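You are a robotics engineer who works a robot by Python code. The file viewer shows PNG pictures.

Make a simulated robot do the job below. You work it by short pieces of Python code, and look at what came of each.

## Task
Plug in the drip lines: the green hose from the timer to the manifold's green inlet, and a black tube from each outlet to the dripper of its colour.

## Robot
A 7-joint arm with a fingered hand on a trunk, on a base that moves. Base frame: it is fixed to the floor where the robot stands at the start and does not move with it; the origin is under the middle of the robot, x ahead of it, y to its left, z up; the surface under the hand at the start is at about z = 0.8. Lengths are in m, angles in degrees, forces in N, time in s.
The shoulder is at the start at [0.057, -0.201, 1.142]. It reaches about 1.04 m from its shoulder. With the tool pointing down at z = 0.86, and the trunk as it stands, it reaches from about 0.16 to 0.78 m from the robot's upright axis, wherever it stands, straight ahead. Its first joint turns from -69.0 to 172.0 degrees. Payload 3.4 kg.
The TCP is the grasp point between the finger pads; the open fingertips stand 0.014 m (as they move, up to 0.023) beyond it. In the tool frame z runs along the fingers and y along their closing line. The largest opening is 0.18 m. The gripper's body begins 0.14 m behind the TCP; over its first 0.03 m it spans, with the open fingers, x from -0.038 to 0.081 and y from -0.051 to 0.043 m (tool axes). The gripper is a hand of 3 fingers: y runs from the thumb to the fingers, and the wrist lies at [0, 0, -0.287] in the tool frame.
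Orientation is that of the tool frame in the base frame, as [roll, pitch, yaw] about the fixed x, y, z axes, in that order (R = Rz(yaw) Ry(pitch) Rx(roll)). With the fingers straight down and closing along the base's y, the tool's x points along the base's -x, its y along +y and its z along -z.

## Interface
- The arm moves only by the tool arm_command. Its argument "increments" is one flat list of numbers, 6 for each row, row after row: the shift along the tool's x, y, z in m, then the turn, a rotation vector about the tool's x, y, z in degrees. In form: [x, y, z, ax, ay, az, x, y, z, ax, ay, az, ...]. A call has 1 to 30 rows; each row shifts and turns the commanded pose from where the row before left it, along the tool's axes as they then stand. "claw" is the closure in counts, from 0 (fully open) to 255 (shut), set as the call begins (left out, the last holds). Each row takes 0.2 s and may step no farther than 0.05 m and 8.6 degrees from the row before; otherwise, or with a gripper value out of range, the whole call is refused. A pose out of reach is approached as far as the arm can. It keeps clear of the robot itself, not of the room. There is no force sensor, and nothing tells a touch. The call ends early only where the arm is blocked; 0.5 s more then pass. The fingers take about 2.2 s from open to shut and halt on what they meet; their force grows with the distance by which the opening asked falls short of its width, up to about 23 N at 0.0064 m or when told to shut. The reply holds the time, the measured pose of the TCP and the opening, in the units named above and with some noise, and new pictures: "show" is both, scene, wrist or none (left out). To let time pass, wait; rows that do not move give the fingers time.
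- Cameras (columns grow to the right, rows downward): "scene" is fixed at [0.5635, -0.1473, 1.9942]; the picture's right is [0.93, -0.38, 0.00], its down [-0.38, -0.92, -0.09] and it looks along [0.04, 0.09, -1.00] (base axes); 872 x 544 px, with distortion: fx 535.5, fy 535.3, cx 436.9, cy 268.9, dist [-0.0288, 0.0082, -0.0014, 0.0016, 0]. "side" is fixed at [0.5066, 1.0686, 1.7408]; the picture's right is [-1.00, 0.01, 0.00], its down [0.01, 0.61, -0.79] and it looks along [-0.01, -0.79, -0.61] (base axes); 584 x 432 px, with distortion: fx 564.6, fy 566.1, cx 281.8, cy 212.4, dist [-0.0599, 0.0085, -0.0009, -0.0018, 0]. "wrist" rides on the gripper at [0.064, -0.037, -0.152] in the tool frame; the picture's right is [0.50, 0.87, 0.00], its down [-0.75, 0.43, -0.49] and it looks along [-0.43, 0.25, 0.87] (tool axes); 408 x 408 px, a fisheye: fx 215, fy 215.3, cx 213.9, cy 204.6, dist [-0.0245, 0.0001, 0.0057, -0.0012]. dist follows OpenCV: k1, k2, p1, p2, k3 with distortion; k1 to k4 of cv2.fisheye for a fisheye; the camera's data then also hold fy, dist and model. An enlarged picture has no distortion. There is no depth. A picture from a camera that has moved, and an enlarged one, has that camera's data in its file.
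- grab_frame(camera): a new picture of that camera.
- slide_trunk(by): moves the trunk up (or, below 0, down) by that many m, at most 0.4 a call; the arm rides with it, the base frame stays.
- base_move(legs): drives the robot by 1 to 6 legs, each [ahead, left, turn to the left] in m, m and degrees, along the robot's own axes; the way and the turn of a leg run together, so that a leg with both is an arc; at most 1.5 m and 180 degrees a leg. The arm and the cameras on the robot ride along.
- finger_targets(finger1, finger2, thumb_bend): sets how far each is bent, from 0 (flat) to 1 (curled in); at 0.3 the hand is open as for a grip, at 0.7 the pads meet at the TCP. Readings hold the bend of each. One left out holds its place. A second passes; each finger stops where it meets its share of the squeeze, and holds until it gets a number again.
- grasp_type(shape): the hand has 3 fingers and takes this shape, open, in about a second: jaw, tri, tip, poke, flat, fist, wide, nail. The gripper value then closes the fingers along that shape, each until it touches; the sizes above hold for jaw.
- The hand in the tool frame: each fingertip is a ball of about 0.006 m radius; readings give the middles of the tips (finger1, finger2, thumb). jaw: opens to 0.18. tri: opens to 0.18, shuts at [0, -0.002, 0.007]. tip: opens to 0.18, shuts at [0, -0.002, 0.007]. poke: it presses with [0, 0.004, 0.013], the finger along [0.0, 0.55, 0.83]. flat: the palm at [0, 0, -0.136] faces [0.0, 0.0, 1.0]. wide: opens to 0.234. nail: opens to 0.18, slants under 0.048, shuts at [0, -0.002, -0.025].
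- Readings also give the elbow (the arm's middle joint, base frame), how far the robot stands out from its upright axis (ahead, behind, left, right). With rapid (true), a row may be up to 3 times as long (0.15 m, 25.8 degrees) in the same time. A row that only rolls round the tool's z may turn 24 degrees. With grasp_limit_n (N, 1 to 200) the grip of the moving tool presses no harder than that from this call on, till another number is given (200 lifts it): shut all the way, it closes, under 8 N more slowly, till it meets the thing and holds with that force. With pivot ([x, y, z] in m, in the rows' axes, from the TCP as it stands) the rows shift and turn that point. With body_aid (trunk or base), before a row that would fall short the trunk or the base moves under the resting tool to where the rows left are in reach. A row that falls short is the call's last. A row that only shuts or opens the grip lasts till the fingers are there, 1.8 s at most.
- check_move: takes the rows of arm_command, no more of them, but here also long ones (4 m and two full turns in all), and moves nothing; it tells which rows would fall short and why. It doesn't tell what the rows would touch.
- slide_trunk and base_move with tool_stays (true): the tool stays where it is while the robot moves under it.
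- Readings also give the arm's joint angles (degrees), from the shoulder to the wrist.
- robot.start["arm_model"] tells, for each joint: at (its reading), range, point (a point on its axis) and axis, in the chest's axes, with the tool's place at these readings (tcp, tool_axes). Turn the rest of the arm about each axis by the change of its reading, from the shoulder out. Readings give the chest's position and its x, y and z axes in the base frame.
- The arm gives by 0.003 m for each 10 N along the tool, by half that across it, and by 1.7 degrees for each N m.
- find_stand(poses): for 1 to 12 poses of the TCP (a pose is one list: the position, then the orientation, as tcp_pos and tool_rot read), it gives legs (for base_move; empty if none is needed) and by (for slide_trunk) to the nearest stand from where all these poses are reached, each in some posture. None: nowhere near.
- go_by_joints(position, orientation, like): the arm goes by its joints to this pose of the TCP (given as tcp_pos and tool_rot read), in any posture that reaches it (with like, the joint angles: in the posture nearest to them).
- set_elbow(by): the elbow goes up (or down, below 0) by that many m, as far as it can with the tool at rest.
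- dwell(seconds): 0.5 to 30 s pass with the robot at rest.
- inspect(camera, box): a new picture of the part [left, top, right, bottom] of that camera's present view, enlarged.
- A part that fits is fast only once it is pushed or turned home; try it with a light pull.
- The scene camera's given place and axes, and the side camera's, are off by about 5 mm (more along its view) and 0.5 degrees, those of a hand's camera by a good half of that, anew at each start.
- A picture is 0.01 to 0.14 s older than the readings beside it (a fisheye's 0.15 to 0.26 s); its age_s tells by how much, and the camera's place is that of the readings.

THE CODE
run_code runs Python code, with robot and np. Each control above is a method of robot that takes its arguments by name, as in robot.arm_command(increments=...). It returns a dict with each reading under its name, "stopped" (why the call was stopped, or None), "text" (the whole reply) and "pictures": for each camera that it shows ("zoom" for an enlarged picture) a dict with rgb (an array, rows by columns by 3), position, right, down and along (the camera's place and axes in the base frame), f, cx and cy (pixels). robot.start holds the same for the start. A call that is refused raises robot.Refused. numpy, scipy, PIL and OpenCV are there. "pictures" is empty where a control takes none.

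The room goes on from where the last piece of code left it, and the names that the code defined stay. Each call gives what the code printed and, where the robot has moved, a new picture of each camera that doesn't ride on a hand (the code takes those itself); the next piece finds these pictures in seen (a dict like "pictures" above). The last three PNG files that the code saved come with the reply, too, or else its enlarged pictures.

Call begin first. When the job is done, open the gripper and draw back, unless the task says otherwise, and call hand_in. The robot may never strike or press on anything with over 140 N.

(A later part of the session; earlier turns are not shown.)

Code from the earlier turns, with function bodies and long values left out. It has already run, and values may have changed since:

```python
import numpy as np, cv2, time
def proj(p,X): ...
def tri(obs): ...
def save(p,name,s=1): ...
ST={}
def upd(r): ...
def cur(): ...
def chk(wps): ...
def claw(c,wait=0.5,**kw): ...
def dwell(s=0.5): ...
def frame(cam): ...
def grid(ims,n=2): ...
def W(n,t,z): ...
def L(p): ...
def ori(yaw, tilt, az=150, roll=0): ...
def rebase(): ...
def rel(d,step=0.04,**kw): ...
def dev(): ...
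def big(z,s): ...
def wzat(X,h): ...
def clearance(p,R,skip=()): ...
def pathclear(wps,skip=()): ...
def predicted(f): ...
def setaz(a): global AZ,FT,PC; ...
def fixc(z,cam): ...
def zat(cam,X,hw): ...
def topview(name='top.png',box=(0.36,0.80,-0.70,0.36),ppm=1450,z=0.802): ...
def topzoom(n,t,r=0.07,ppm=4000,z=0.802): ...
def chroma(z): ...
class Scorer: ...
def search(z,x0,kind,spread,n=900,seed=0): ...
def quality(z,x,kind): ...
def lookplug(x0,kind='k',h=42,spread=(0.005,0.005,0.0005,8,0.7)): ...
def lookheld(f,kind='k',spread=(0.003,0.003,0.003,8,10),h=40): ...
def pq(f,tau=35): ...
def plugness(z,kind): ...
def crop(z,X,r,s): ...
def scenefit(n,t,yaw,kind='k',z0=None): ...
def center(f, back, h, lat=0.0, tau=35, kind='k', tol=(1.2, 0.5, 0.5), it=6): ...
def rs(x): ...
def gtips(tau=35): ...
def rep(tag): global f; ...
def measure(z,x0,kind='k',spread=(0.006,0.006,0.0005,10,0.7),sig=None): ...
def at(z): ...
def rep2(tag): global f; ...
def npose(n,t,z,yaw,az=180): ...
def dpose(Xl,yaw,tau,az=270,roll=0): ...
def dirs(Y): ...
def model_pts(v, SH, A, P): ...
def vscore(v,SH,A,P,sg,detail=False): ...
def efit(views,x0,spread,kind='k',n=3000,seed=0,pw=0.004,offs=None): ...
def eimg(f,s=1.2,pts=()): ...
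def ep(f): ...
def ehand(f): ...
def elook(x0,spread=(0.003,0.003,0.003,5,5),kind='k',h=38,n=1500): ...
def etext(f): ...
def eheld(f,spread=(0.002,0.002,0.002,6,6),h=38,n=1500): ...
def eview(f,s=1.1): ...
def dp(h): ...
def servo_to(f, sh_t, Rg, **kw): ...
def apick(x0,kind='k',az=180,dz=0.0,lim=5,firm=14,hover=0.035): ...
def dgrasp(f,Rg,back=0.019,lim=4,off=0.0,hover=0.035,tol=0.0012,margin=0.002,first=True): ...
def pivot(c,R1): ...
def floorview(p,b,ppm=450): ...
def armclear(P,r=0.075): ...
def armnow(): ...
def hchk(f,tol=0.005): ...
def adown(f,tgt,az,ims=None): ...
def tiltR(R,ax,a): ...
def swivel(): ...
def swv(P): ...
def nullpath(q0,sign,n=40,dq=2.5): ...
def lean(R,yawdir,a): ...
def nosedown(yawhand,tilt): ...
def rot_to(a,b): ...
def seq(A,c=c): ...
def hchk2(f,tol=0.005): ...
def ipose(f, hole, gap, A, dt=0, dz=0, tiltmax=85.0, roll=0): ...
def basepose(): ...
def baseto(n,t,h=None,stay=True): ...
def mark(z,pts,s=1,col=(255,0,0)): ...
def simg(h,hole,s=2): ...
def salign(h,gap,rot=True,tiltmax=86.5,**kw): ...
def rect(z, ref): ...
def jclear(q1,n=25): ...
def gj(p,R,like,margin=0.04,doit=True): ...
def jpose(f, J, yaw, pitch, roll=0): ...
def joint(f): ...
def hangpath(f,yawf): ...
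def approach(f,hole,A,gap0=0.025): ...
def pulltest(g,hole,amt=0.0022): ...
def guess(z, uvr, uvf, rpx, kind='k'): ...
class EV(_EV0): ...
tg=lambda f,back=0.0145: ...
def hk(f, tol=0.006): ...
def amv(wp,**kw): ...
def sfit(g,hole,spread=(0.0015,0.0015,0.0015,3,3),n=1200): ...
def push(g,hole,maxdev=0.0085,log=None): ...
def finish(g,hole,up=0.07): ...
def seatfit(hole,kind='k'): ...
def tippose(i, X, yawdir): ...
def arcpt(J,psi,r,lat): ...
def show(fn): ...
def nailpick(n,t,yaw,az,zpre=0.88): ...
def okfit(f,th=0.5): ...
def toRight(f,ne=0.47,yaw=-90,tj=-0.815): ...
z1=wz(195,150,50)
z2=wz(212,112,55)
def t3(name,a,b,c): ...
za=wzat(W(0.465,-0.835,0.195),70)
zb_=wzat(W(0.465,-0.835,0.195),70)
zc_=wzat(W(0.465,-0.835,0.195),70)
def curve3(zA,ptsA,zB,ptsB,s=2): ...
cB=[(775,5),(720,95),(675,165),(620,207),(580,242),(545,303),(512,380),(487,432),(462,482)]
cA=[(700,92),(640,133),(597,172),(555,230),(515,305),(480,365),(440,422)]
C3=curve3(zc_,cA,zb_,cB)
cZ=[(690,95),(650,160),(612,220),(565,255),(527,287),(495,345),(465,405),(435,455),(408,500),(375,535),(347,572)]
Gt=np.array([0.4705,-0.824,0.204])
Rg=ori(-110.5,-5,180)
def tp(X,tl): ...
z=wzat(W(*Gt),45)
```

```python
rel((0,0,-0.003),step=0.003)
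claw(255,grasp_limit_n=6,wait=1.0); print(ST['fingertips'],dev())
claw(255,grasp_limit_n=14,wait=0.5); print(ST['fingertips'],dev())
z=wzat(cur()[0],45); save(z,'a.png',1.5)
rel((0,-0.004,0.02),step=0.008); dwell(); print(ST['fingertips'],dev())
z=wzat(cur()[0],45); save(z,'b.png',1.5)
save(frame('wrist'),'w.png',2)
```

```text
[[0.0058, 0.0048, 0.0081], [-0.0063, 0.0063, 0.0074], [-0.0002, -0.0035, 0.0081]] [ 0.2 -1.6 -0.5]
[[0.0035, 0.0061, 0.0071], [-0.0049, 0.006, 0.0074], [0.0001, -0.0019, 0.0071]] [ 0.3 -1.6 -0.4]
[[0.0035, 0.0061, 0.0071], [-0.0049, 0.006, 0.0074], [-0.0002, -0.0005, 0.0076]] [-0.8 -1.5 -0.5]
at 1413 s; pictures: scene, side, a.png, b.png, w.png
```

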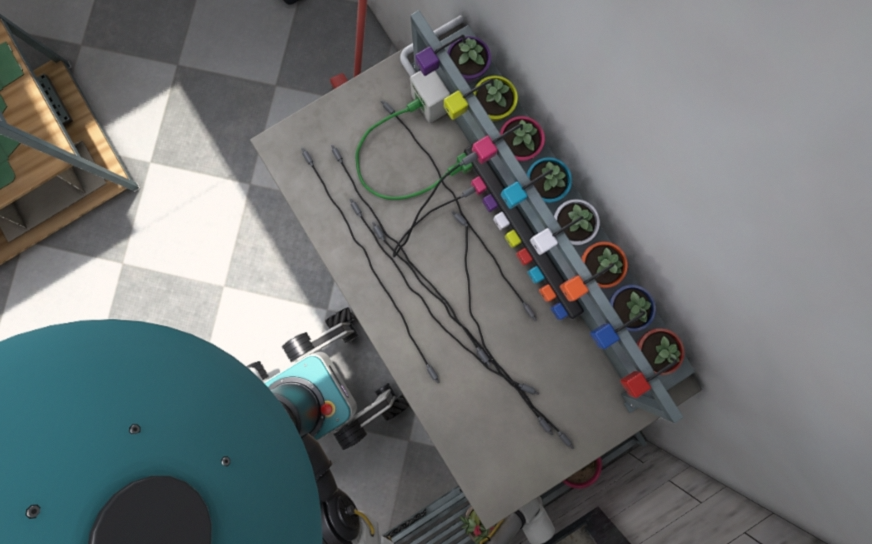

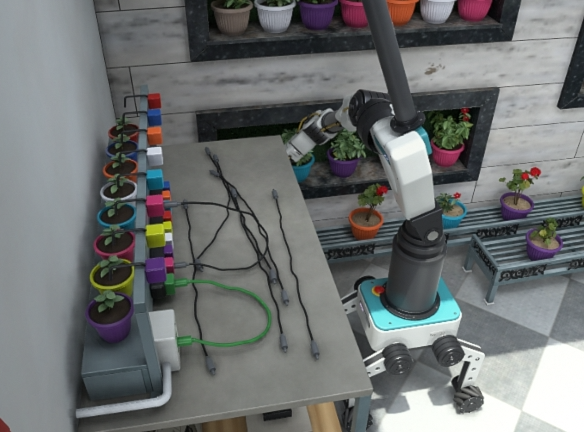

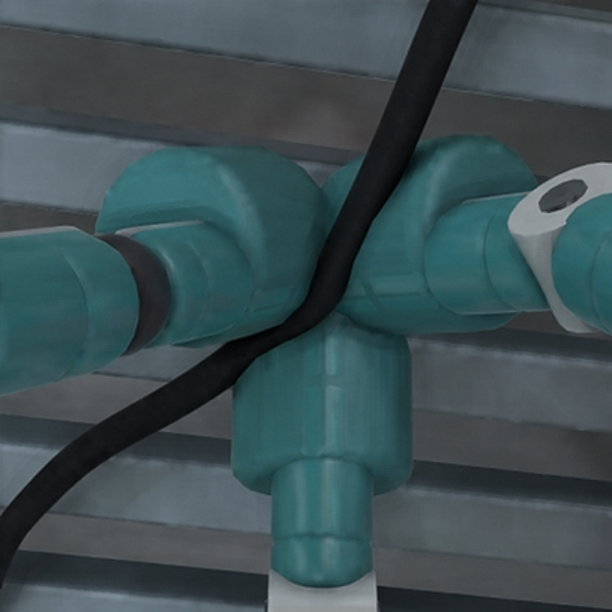

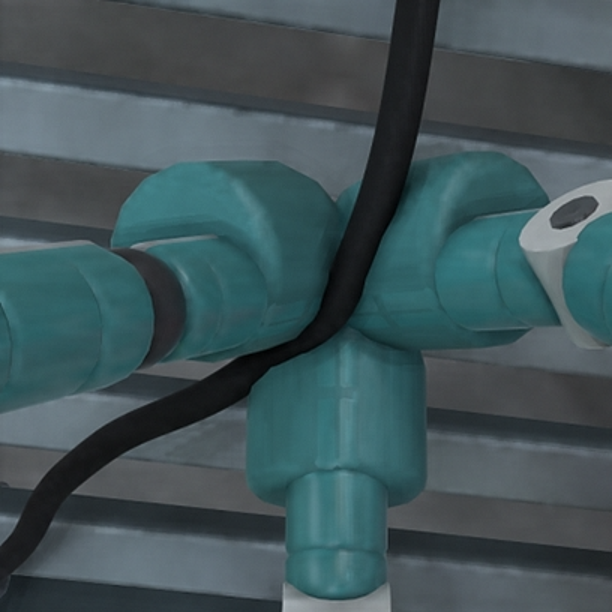

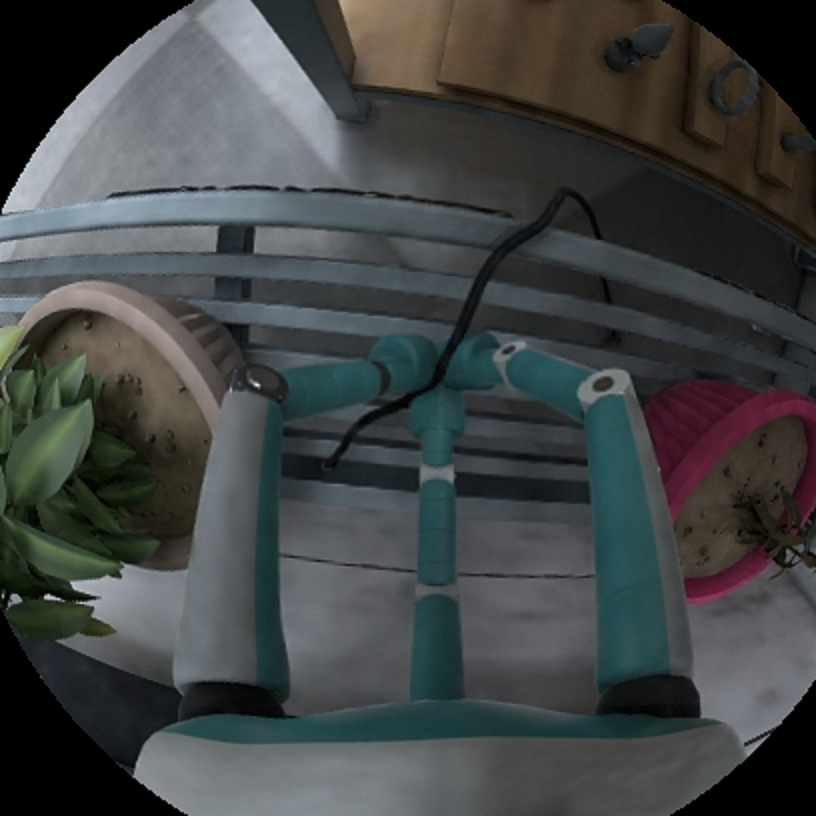

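```python
ims=[]
for X in ((0.464,-0.865,0.235),(0.462,-0.878,0.255),(0.462,-0.88,0.28)):
    amv(dpose(np.array(X),-110.5,0,180),step=0.01,margin=0.004); dwell(); print(armnow()[0],dev(),ST['fingertips'])
    ims.append(big(wzat(W(0.43,-0.92,0.16),60),1.1))
save(grid(ims,3),'a.png')
save(frame('wrist'),'w.png',2)
```

```text
(0.047, 'rwall', 'fore') [ 1.1 -0.9 -0.5] [[0.0027, 0.0065, 0.0073], [-0.0049, 0.006, 0.0074], [-0.0002, -0.0005, 0.0076]]
(0.034, 'rwall', 'fore') [-0.5 -0.4  0.9] [[0.0027, 0.0065, 0.0073], [-0.0049, 0.006, 0.0074], [-0.0002, -0.0005, 0.0076]]
(0.031, 'rwall', 'fore') [-2.5 -0.6 -2.9] [[0.001, 0.0054, 0.0068], [-0.0045, 0.005, 0.0079], [0.0005, -0.0029, 0.0075]]
at 1421 s; pictures: scene, side, a.png, w.png
```

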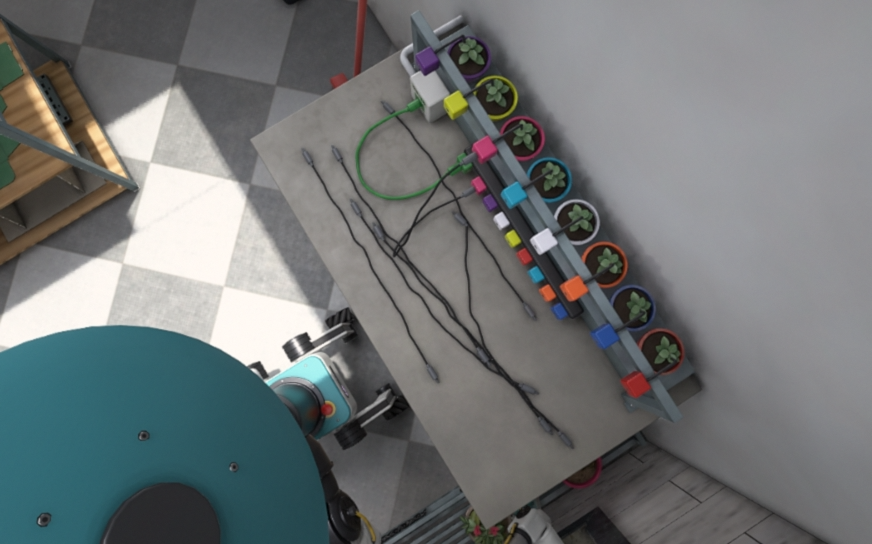

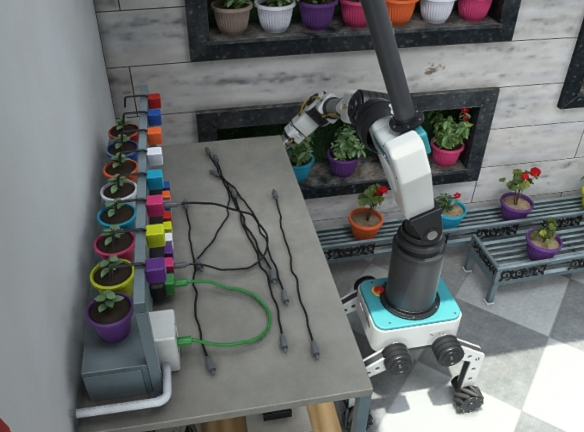

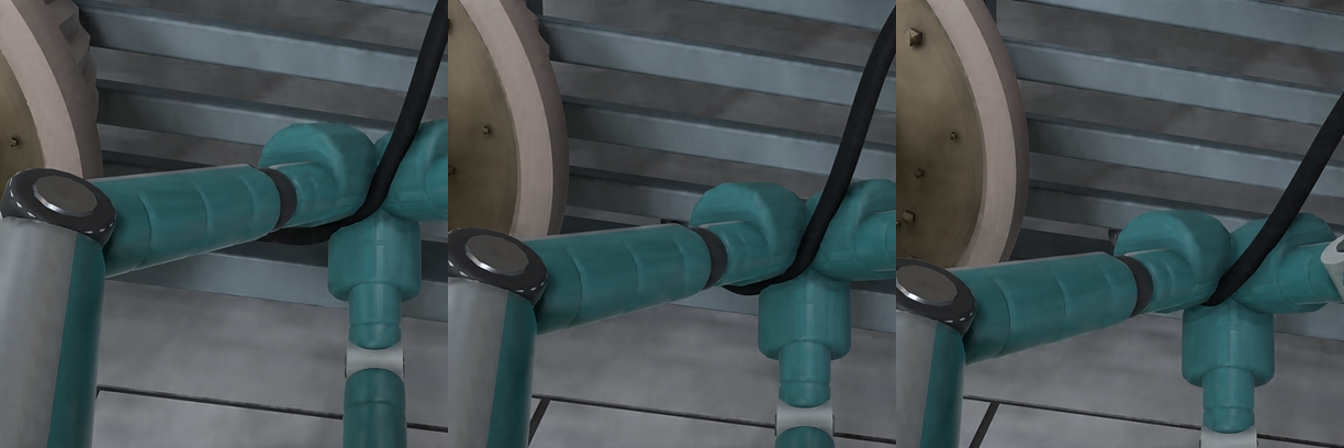

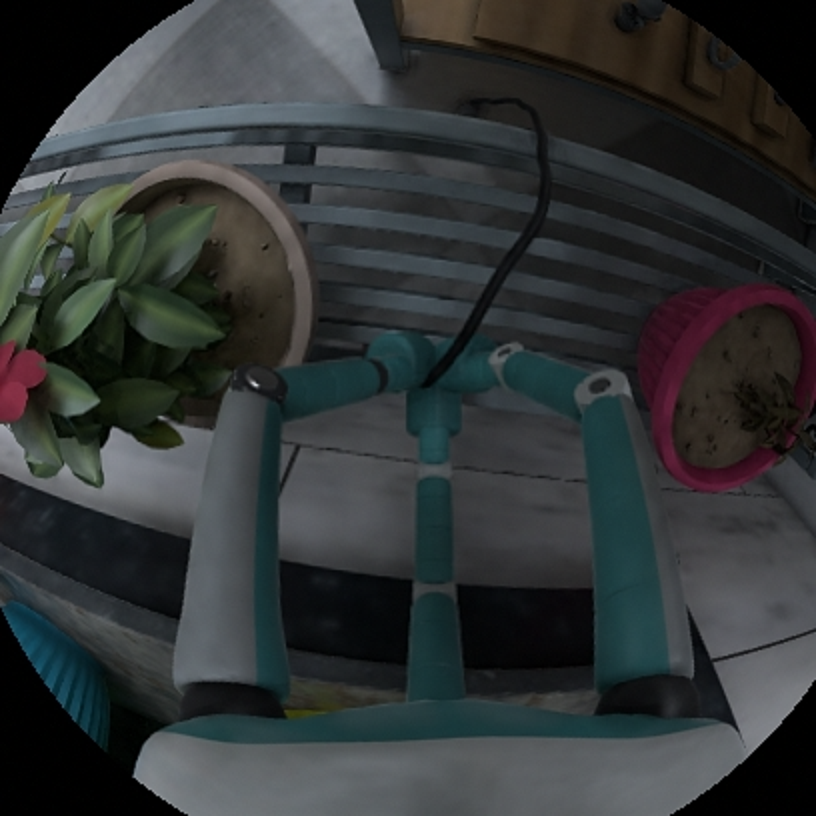

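```python
amv(dpose(np.array([0.462,-0.875,0.255]),-110.5,0,180),step=0.01,margin=0.004); dwell(); print(dev())
amv(dpose(np.array([0.468,-0.845,0.225]),-110.5,0,180),step=0.01,margin=0.004); dwell(); print(dev())
zp1=wzat(W(0.416,-0.935,0.125),34); save(np.clip(zp1['rgb']*1.8,0,255).astype(np.uint8),'a.png',2); print(L(np.array(zp1['position'])),zp1['f'])
save(frame('wrist'),'w.png',2)
```

```text
[ 1.2 -0.8  0.5]
[0.7 0.1 1.3]
[ 0.455  -0.7731  0.3891] 1197.3
at 1426 s; pictures: scene, side, a.png, w.png
```

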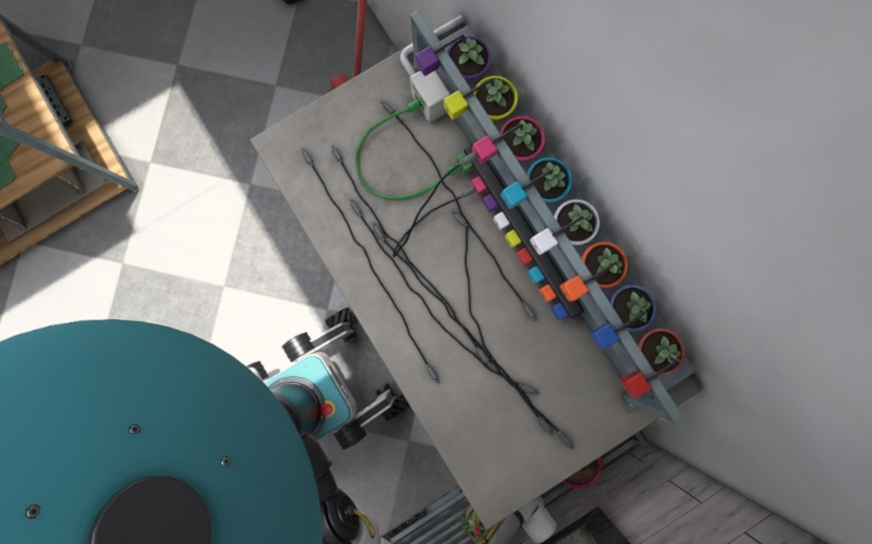

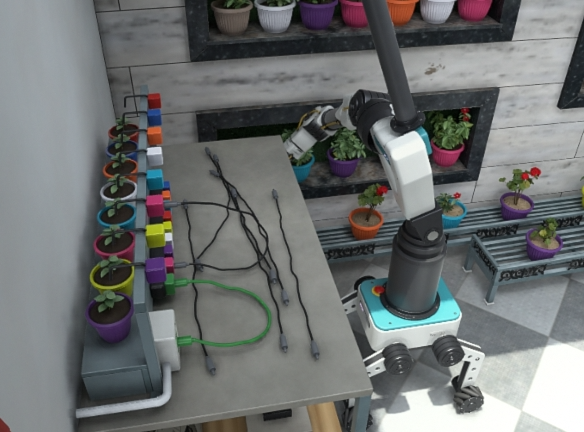

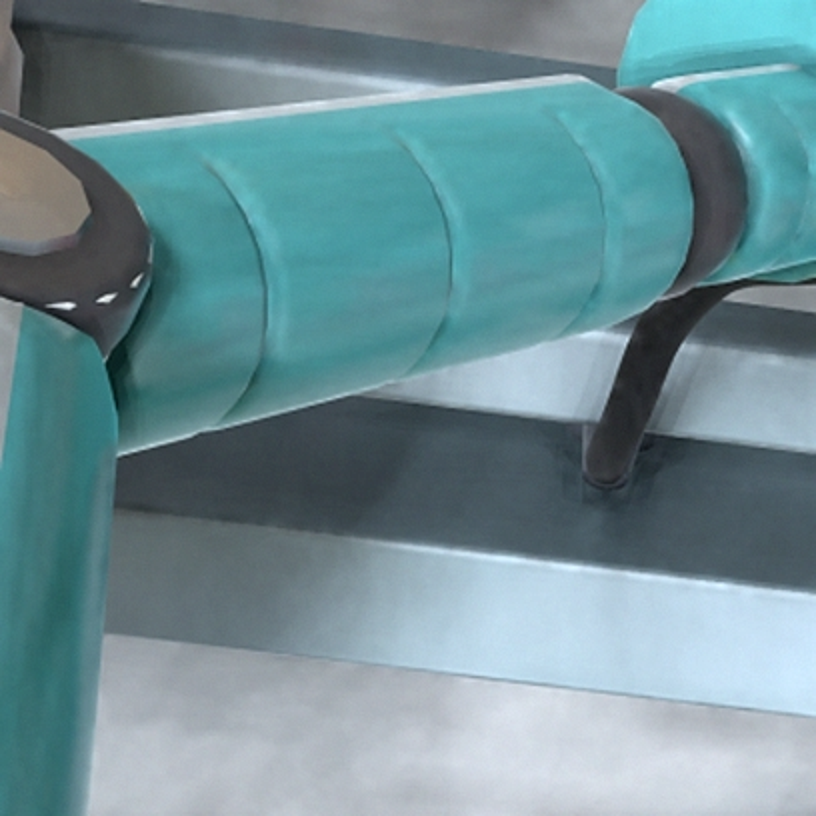

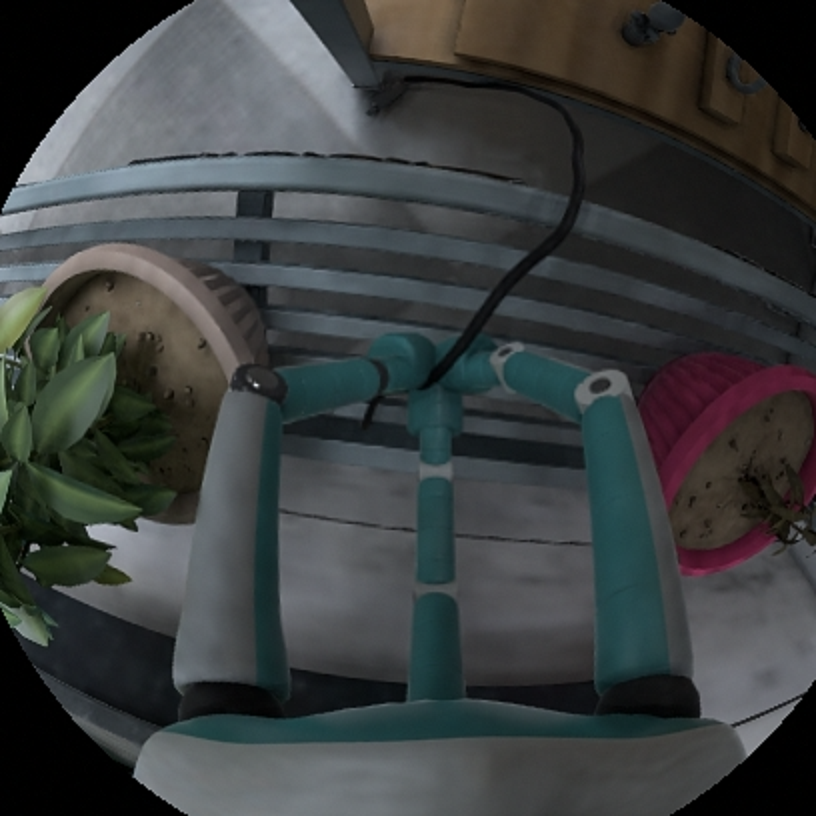

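```python
from PIL import Image, ImageDraw
def prof(z,n,zp,t0=-0.975,t1=-0.88,dn=0.012):
    # intensity profile along t on plane z=zp
    ts=np.linspace(t0,t1,400); out=[]
    import scipy.ndimage as ndi
    g=z['rgb'].astype(float).mean(2)
    for d in np.linspace(-dn,dn,9):
        uv=np.array([np.ravel(proj(z,W(n+d,t,zp))) for t in ts])
        out.append(ndi.map_coordinates(g,[uv[:,1],uv[:,0]],order=1,mode='nearest'))
    return ts,np.mean(out,0)
def plot(curves,name,w=1200,h=160):
    im=Image.new('RGB',(w,h*len(curves)),'white'); d=ImageDraw.Draw(im)
    for k,(lab,ts,v) in enumerate(curves):
        v=(v-v.min())/(np.ptp(v)+1e-9)
        for tt in np.arange(np.ceil(ts[0]*200)/200,ts[-1],0.005):
            x=(tt-ts[0])/(ts[-1]-ts[0])*w; d.line([(x,k*h),(x,(k+1)*h)],fill=(220,220,220)); d.text((x,k*h),'%.3f'%tt,fill=(0,0,255))
        d.line([((t-ts[0])/(ts[-1]-ts[0])*w,(k+1)*h-5-x*(h-25)) for t,x in zip(ts,v)],fill=(0,0,0)); d.text((2,k*h+14),lab,fill=(255,0,0))
    im.save(name)
zp=0.14
plot([('z1',*prof(z1,0.47,zp)),('z2',*prof(z2,0.47,zp)),('za',*prof(za,0.47,zp)),('zb',*prof(zb_,0.46,zp)),('zc',*prof(zc_,0.445,zp,dn=0.008)),('zp1',*prof(zp1,0.462,zp,dn=0.004))],'a.png')
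save(np.clip(crop(z1,W(0.416,-0.934,0.123),40,10)['rgb']*1.8,0,255).astype(np.uint8),'b.png')
```

```text
at 1426 s; pictures: a.png, b.png
```

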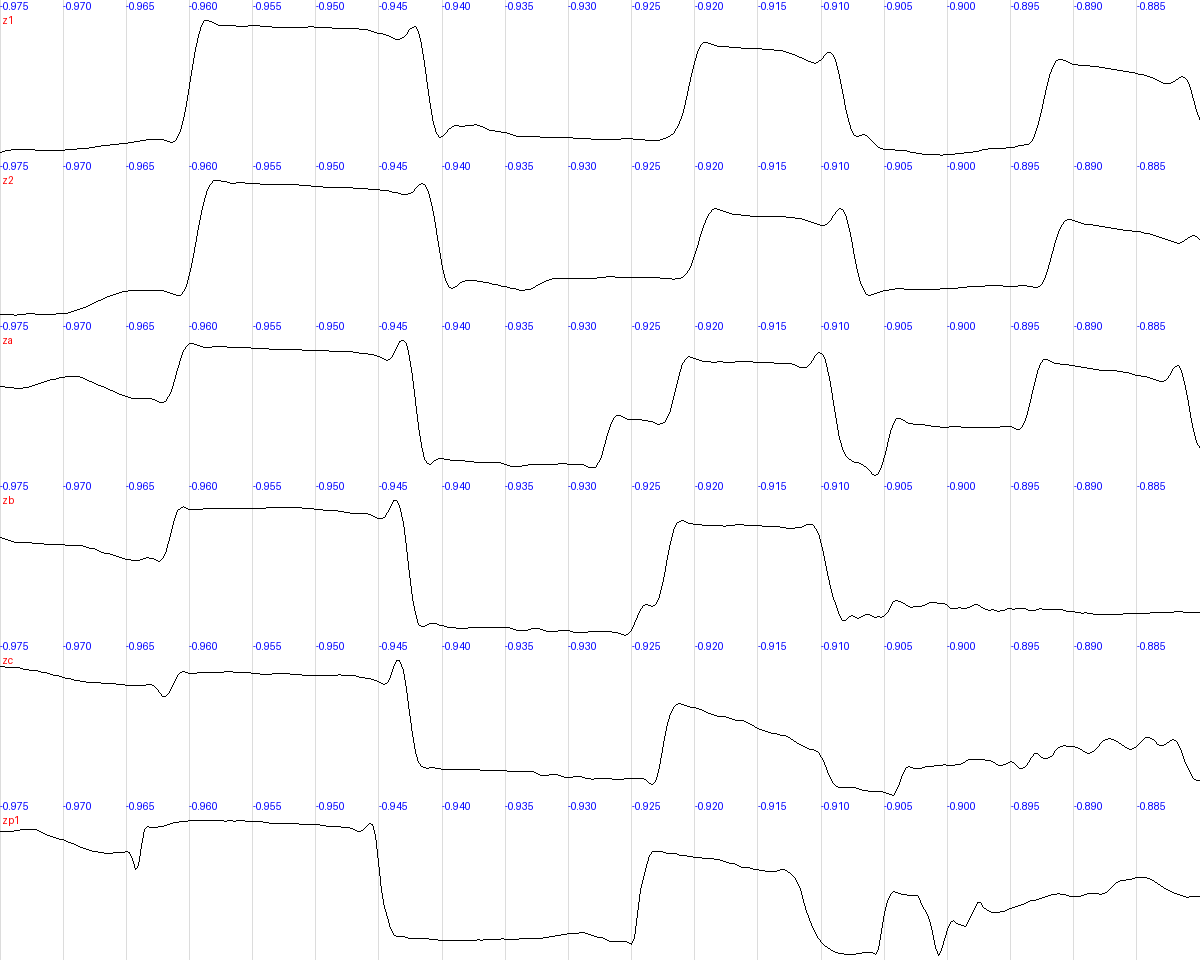

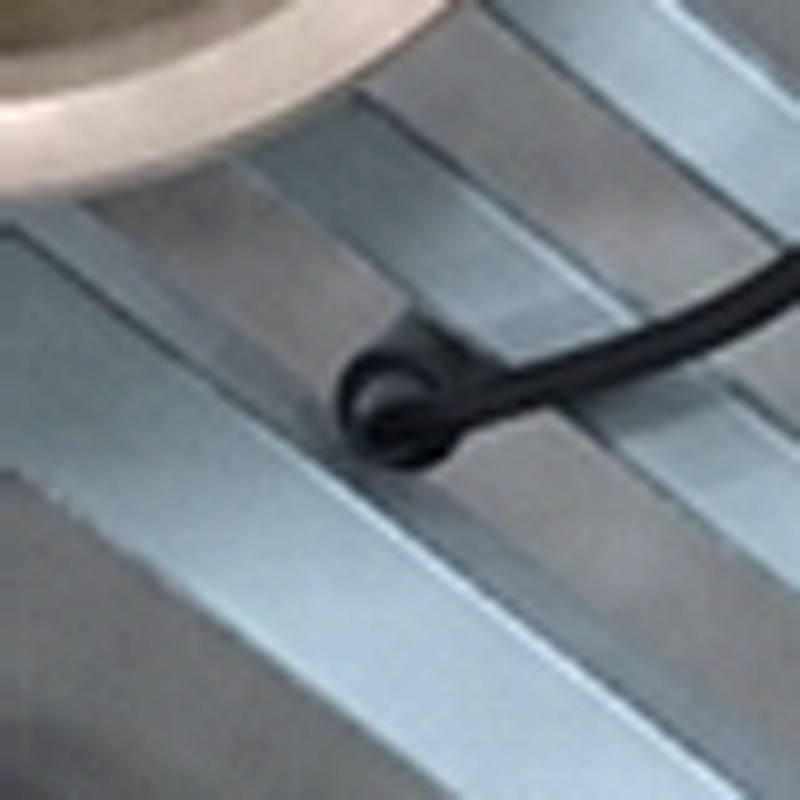

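```python
wps=[dpose(np.array([0.466,-0.89,0.228]),-108,15,180),dpose(np.array([0.465,-0.94,0.235]),-105,28,180)]
print(pathclear(wps),chk(wps), clearance(*dpose(np.array([0.465,-0.94,0.33]),-105,28,180)))
for wp in wps:
    amv(wp,step=0.01,astep=4,margin=0.004); dwell(); print(armnow()[0],dev(),ST['fingertips'])
save(frame('wrist'),'w.png',2)
zp1=wzat(W(0.445,-0.93,0.135),45); save(np.clip(zp1['rgb']*1.6,0,255).astype(np.uint8),'a.png',2)
```

```text
(0.0218, 'rwall', (-0.014, 0.01, 0.006)) every row is in reach
fingertips at the last pose, as now bent (base frame): [[0.624, -0.847, 0.237], [0.623, -0.851, 0.239], [0.617, -0.847, 0.237]] (0.0218, 'rwall', (-0.014, 0.01, 0.006))
(0.032, 'table', 'fore') [-1.1 -0.6  2.2] [[0.001, 0.0054, 0.0068], [-0.0045, 0.005, 0.0079], [0.0, -0.0025, 0.008]]
(0.014, 'table', 'fore') [1.7 0.2 1. ] [[0.001, 0.0054, 0.0068], [-0.0045, 0.005, 0.0079], [0.0, -0.0025, 0.008]]
at 1432 s; pictures: scene, side, w.png, a.png
```

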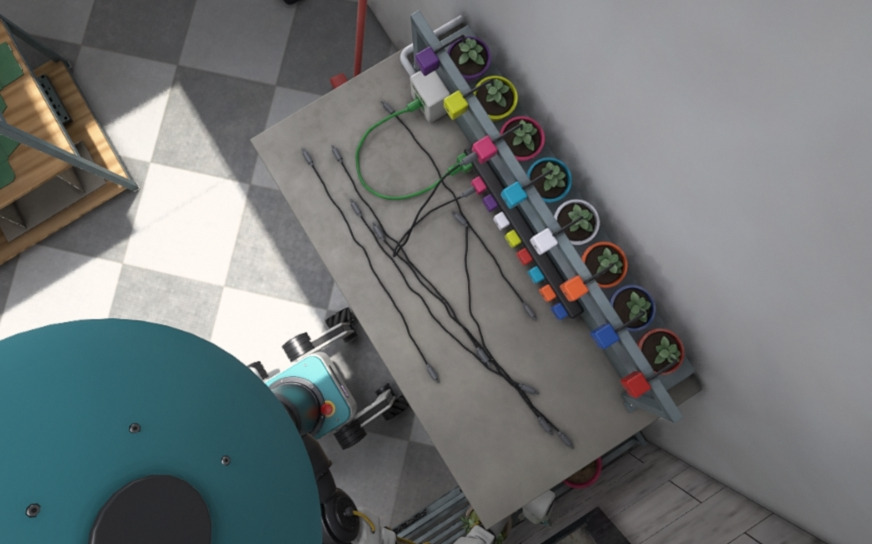

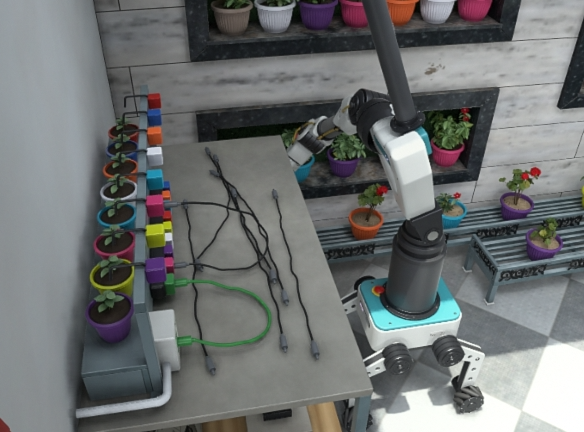

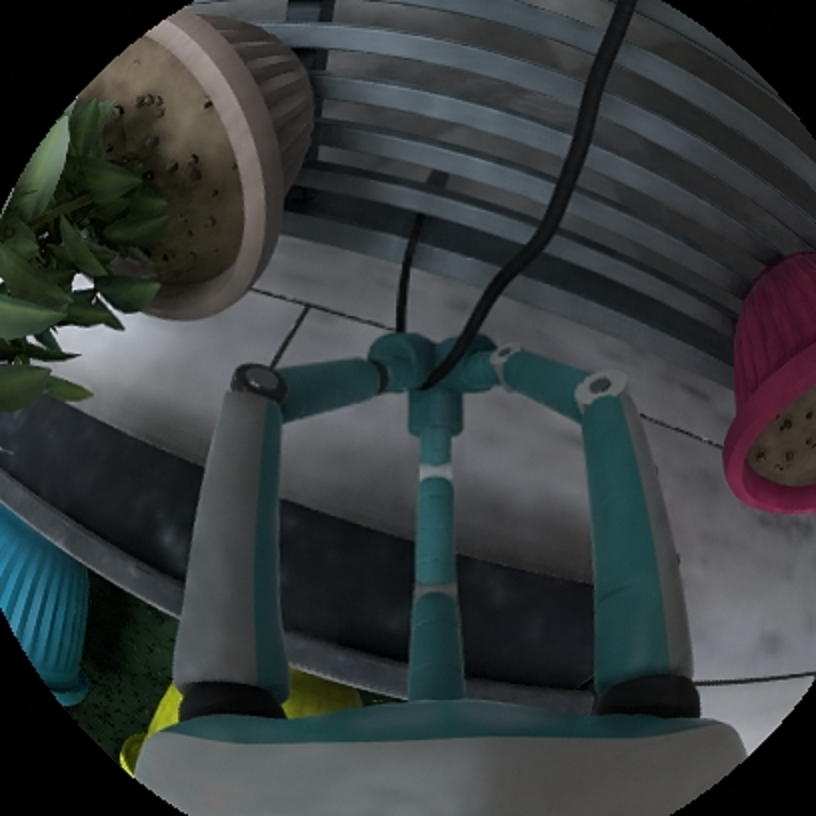

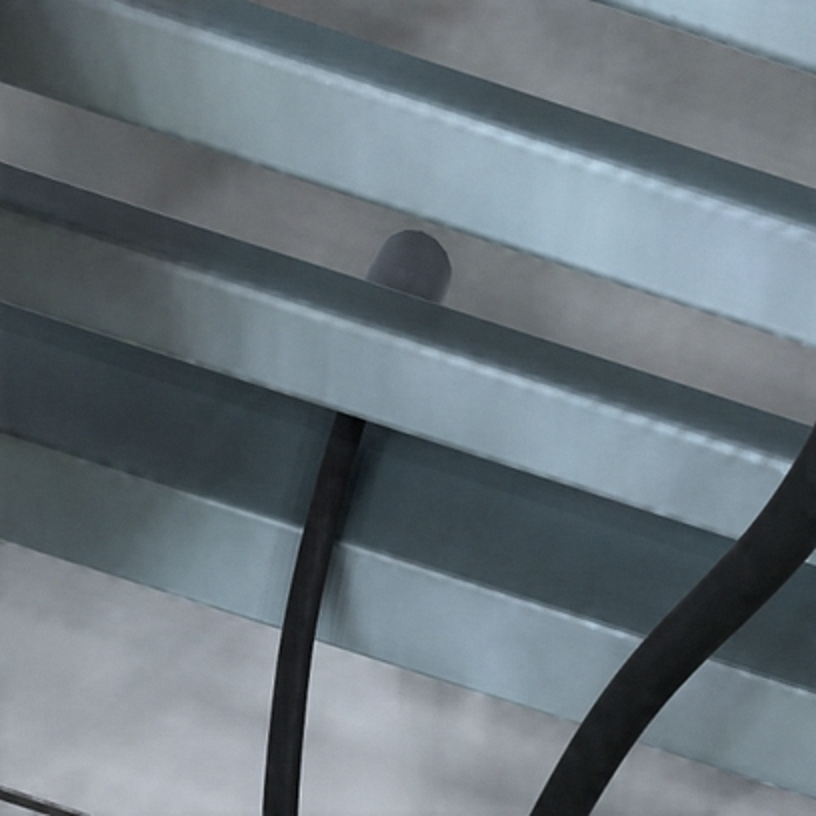

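```python
ims=[]
for z in (0.248,0.26,0.27,0.28,0.29,0.30):
    amv(dpose(np.array([0.465,-0.938,z]),-105,28,180),step=0.005,margin=0.004); dwell(); d=dev(); print(z,armnow()[0],d,ST['fingertips'])
    zz=wzat(W(0.445,-0.93,0.14),40); ims.append(np.clip(zz['rgb']*1.6,0,255).astype(np.uint8))
    if d[2]<-2.0: break
save(grid(ims,3),'a.png')
save(frame('wrist'),'w.png',2)
```

```text
0.248 (0.02, 'table', 'fore') [ 0.3 -0.1  0.9] [[0.001, 0.0054, 0.0068], [-0.0045, 0.005, 0.0079], [0.0, -0.0025, 0.008]]
0.26 (0.024, 'table', 'fore') [-0.   0.3  0.7] [[0.001, 0.0054, 0.0068], [-0.0045, 0.005, 0.0079], [0.0, -0.0025, 0.008]]
0.27 (0.028, 'table', 'fore') [ 0.5 -0.3  1.3] [[0.001, 0.0054, 0.0068], [-0.0045, 0.005, 0.0079], [0.0, -0.0025, 0.008]]
0.28 (0.031, 'table', 'fore') [ 0.5 -1.1  1.7] [[0.001, 0.0054, 0.0068], [-0.0045, 0.005, 0.0079], [0.0, -0.0025, 0.008]]
0.29 (0.034, 'table', 'fore') [ 0.4 -0.2  1.4] [[0.001, 0.0054, 0.0068], [-0.0045, 0.005, 0.0079], [0.0, -0.0025, 0.008]]
0.3 (0.035, 'table', 'fore') [0.  0.4 0.5] [[0.001, 0.0054, 0.0068], [-0.0045, 0.005, 0.0079], [0.0, -0.0025, 0.008]]
at 1445 s; pictures: scene, side, a.png, w.png
```

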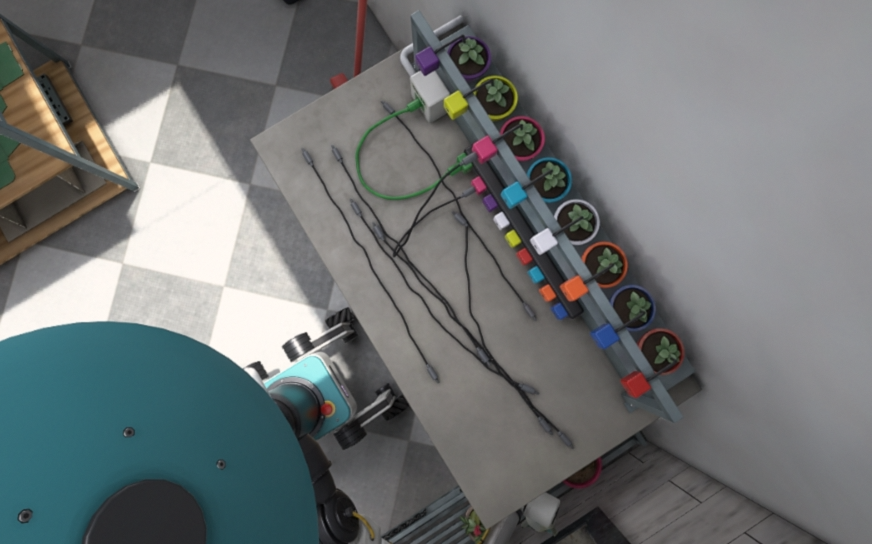

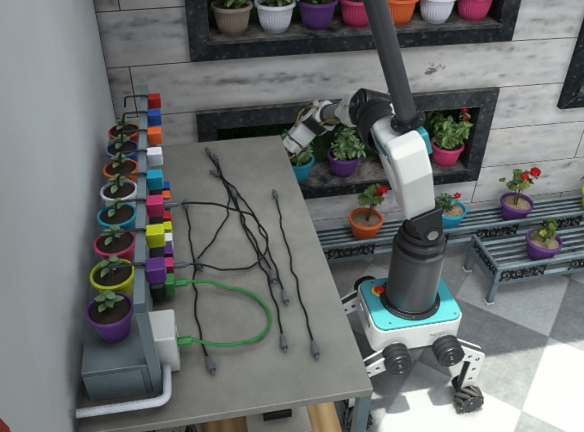

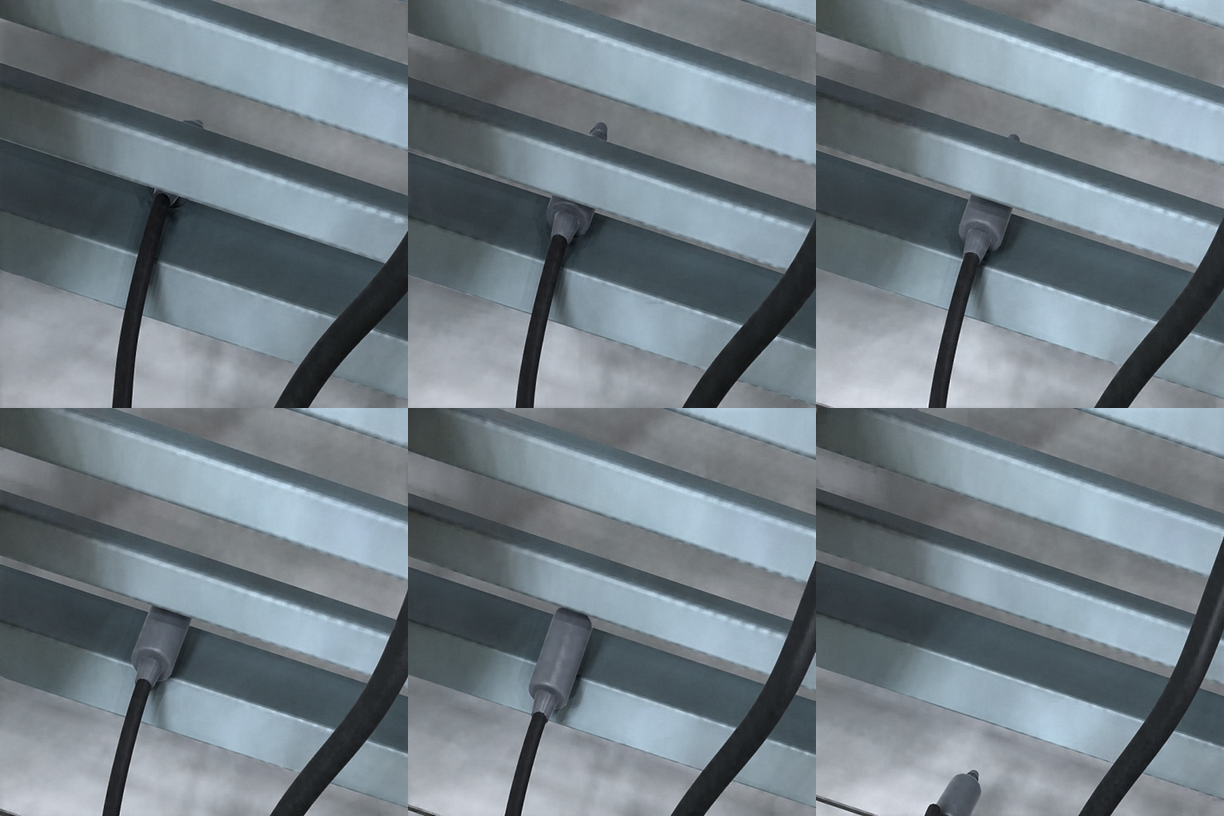

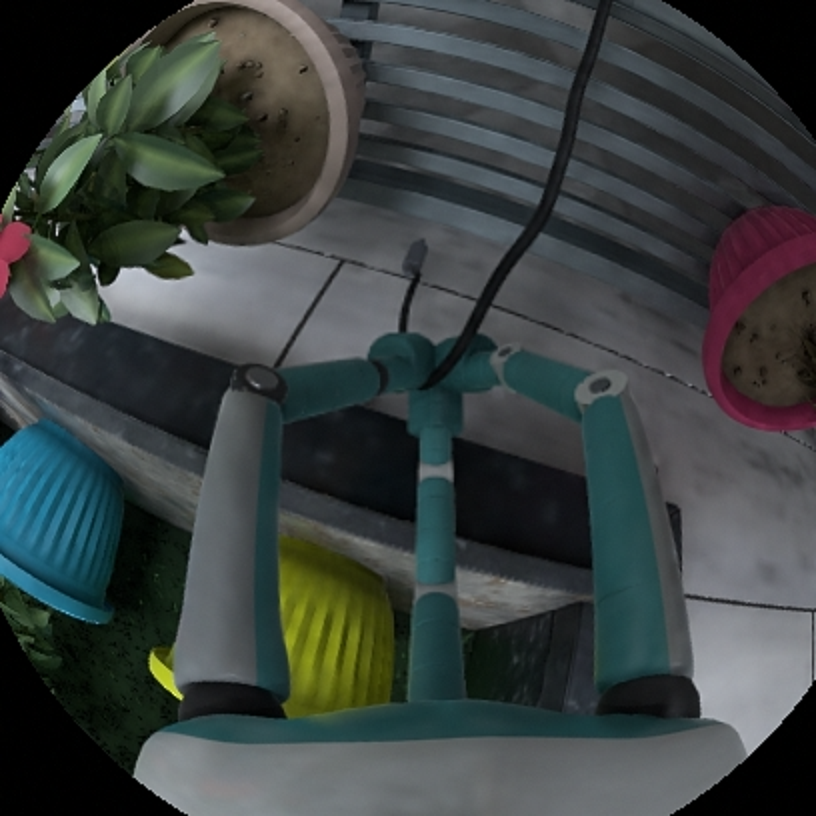

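```python
amv(dpose(np.array([0.472,-0.885,0.34]),-108,12,180),step=0.015,astep=5); print(armnow()[0],dev())
amv(dpose(np.array([0.48,-0.825,0.38]),-110,0,180),step=0.015,astep=5); dwell(); print(armnow()[0],dev())
save(frame('wrist'),'a.png',2)
for z in (0.42,0.46,0.50,0.55):
    amv(dpose(np.array([0.485,-0.82,z]),-110,0,180),step=0.015); d=dev(); print(z,armnow()[0],d)
    if d[2]<-2.5: break
dwell(); save(frame('wrist'),'w.png',2)
```

```text
(0.064, 'table', 'fore') [0.2 0.3 0.4]
(0.068, 'table', 'fore') [-0.3 -0.  -0.4]
0.42 (0.063, 'table', 'fore') [0.1 0.4 0. ]
0.46 (0.064, 'table', 'fore') [-0.9 -0.3  0.1]
0.5 (0.063, 'table', 'fore') [ 0.3 -0.6  0. ]
0.55 (0.073, 'table', 'fore') [-0.6  0.1 -1.5]
at 1459 s; pictures: scene, side, a.png, w.png
```

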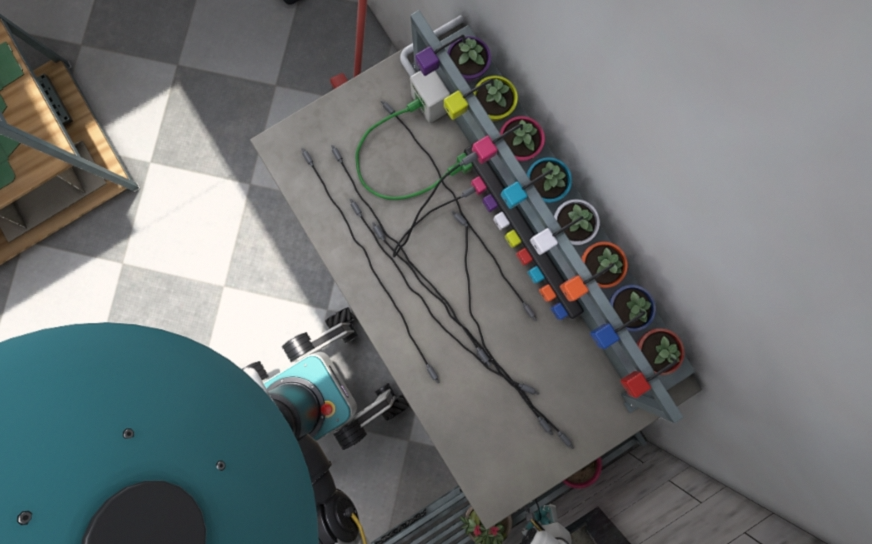

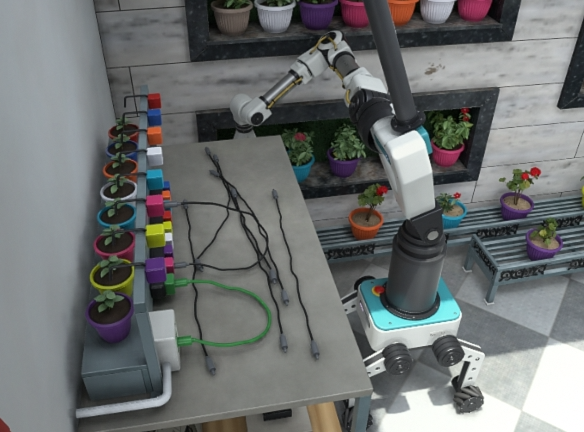

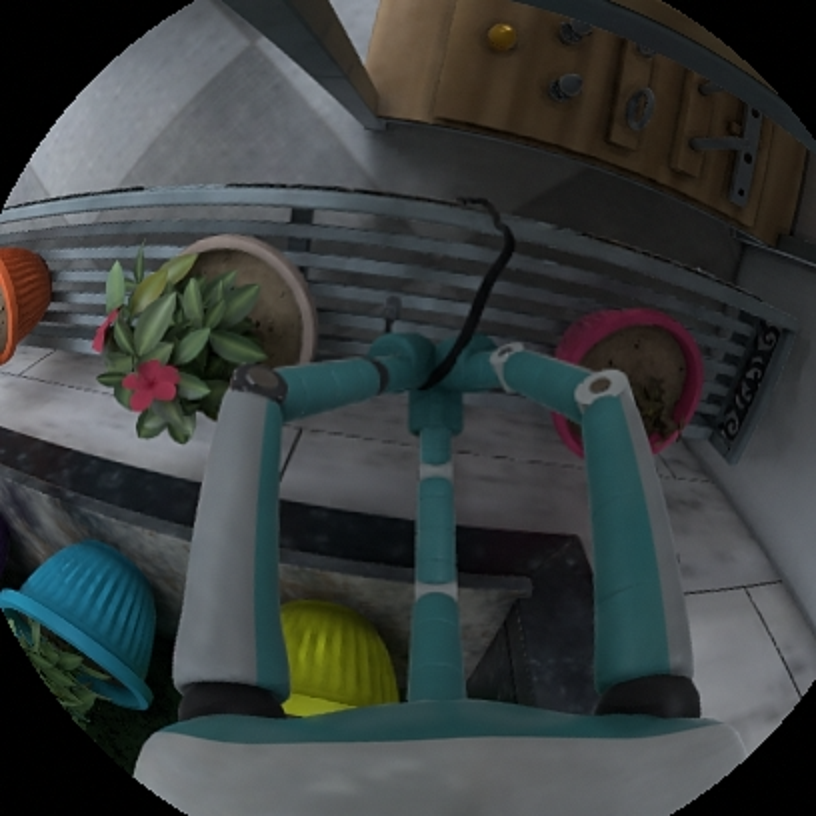

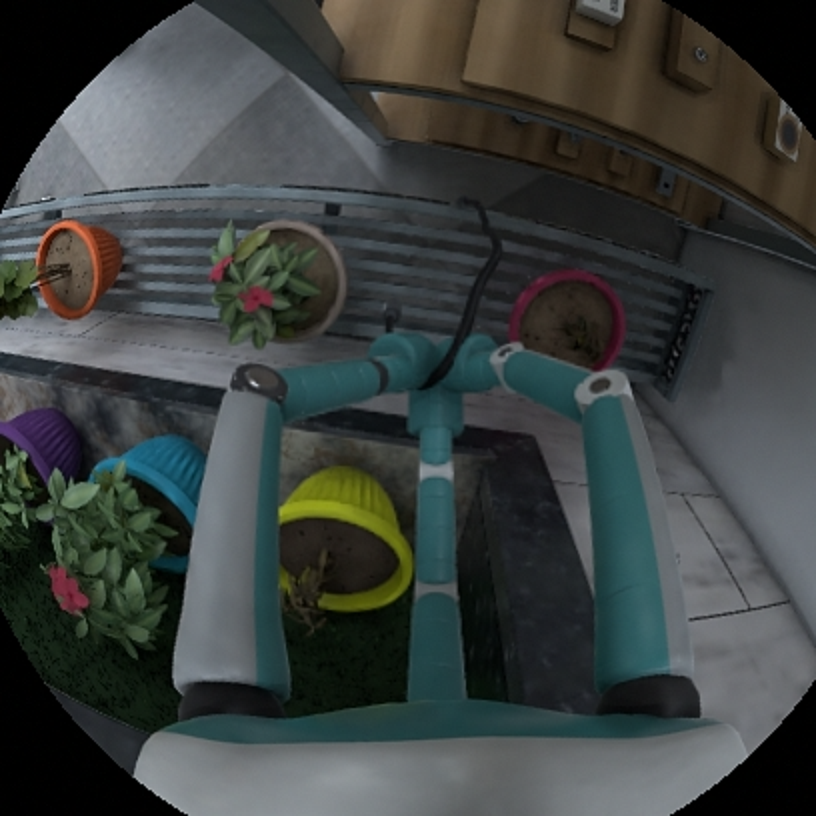

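```python
for z in (0.62,0.70):
    amv(dpose(np.array([0.48,-0.825,z]),-110,0,180),step=0.02); print(z,armnow()[0],dev())
for k in range(3):
    upd(robot.slide_trunk(by=0.1)); rebase(); print(ST['stopped'],L(cur()[0]),armnow(),ST['fingertips'])
    if armnow()[0][0]<0.02: break
dwell(); save(frame('wrist'),'w.png',2)
```

```text
0.62 (0.082, 'rwall', 'upper') [-1.5 -1.7 -0.2]
0.7 (0.087, 'rwall', 'fore') [-0.8 -0.6 -0.3]
None [ 0.4804 -0.8248  0.8079] ((0.076, 'rwall', 'upper'), array([ 0.096, -0.453,  1.098]), array([ 0.108, -0.837,  1.135]), [34.0, 97.0, -28.8, 110.9, 93.7, -82.9, 37.2]) [[0.001, 0.0054, 0.0068], [-0.0045, 0.005, 0.0079], [0.0, -0.0025, 0.008]]
None [ 0.4798 -0.8253  0.8786] ((0.077, 'rwall', 'upper'), array([ 0.076, -0.451,  1.151]), array([ 0.106, -0.836,  1.153]), [22.3, 90.5, -13.7, 107.8, 90.6, -91.7, 37.3]) [[0.001, 0.0054, 0.0068], [-0.0045, 0.005, 0.0079], [0.0, -0.0025, 0.008]]
None [ 0.4791 -0.8266  0.9767] ((0.084, 'rwall', 'upper'), array([ 0.051, -0.452,  1.254]), array([ 0.111, -0.829,  1.195]), [26.9, 79.6, -15.4, 103.9, 82.3, -101.6, 36.3]) [[0.001, 0.0054, 0.0068], [-0.0045, 0.005, 0.0079], [0.0, -0.0025, 0.008]]
at 1472 s; pictures: scene, side, w.png
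```

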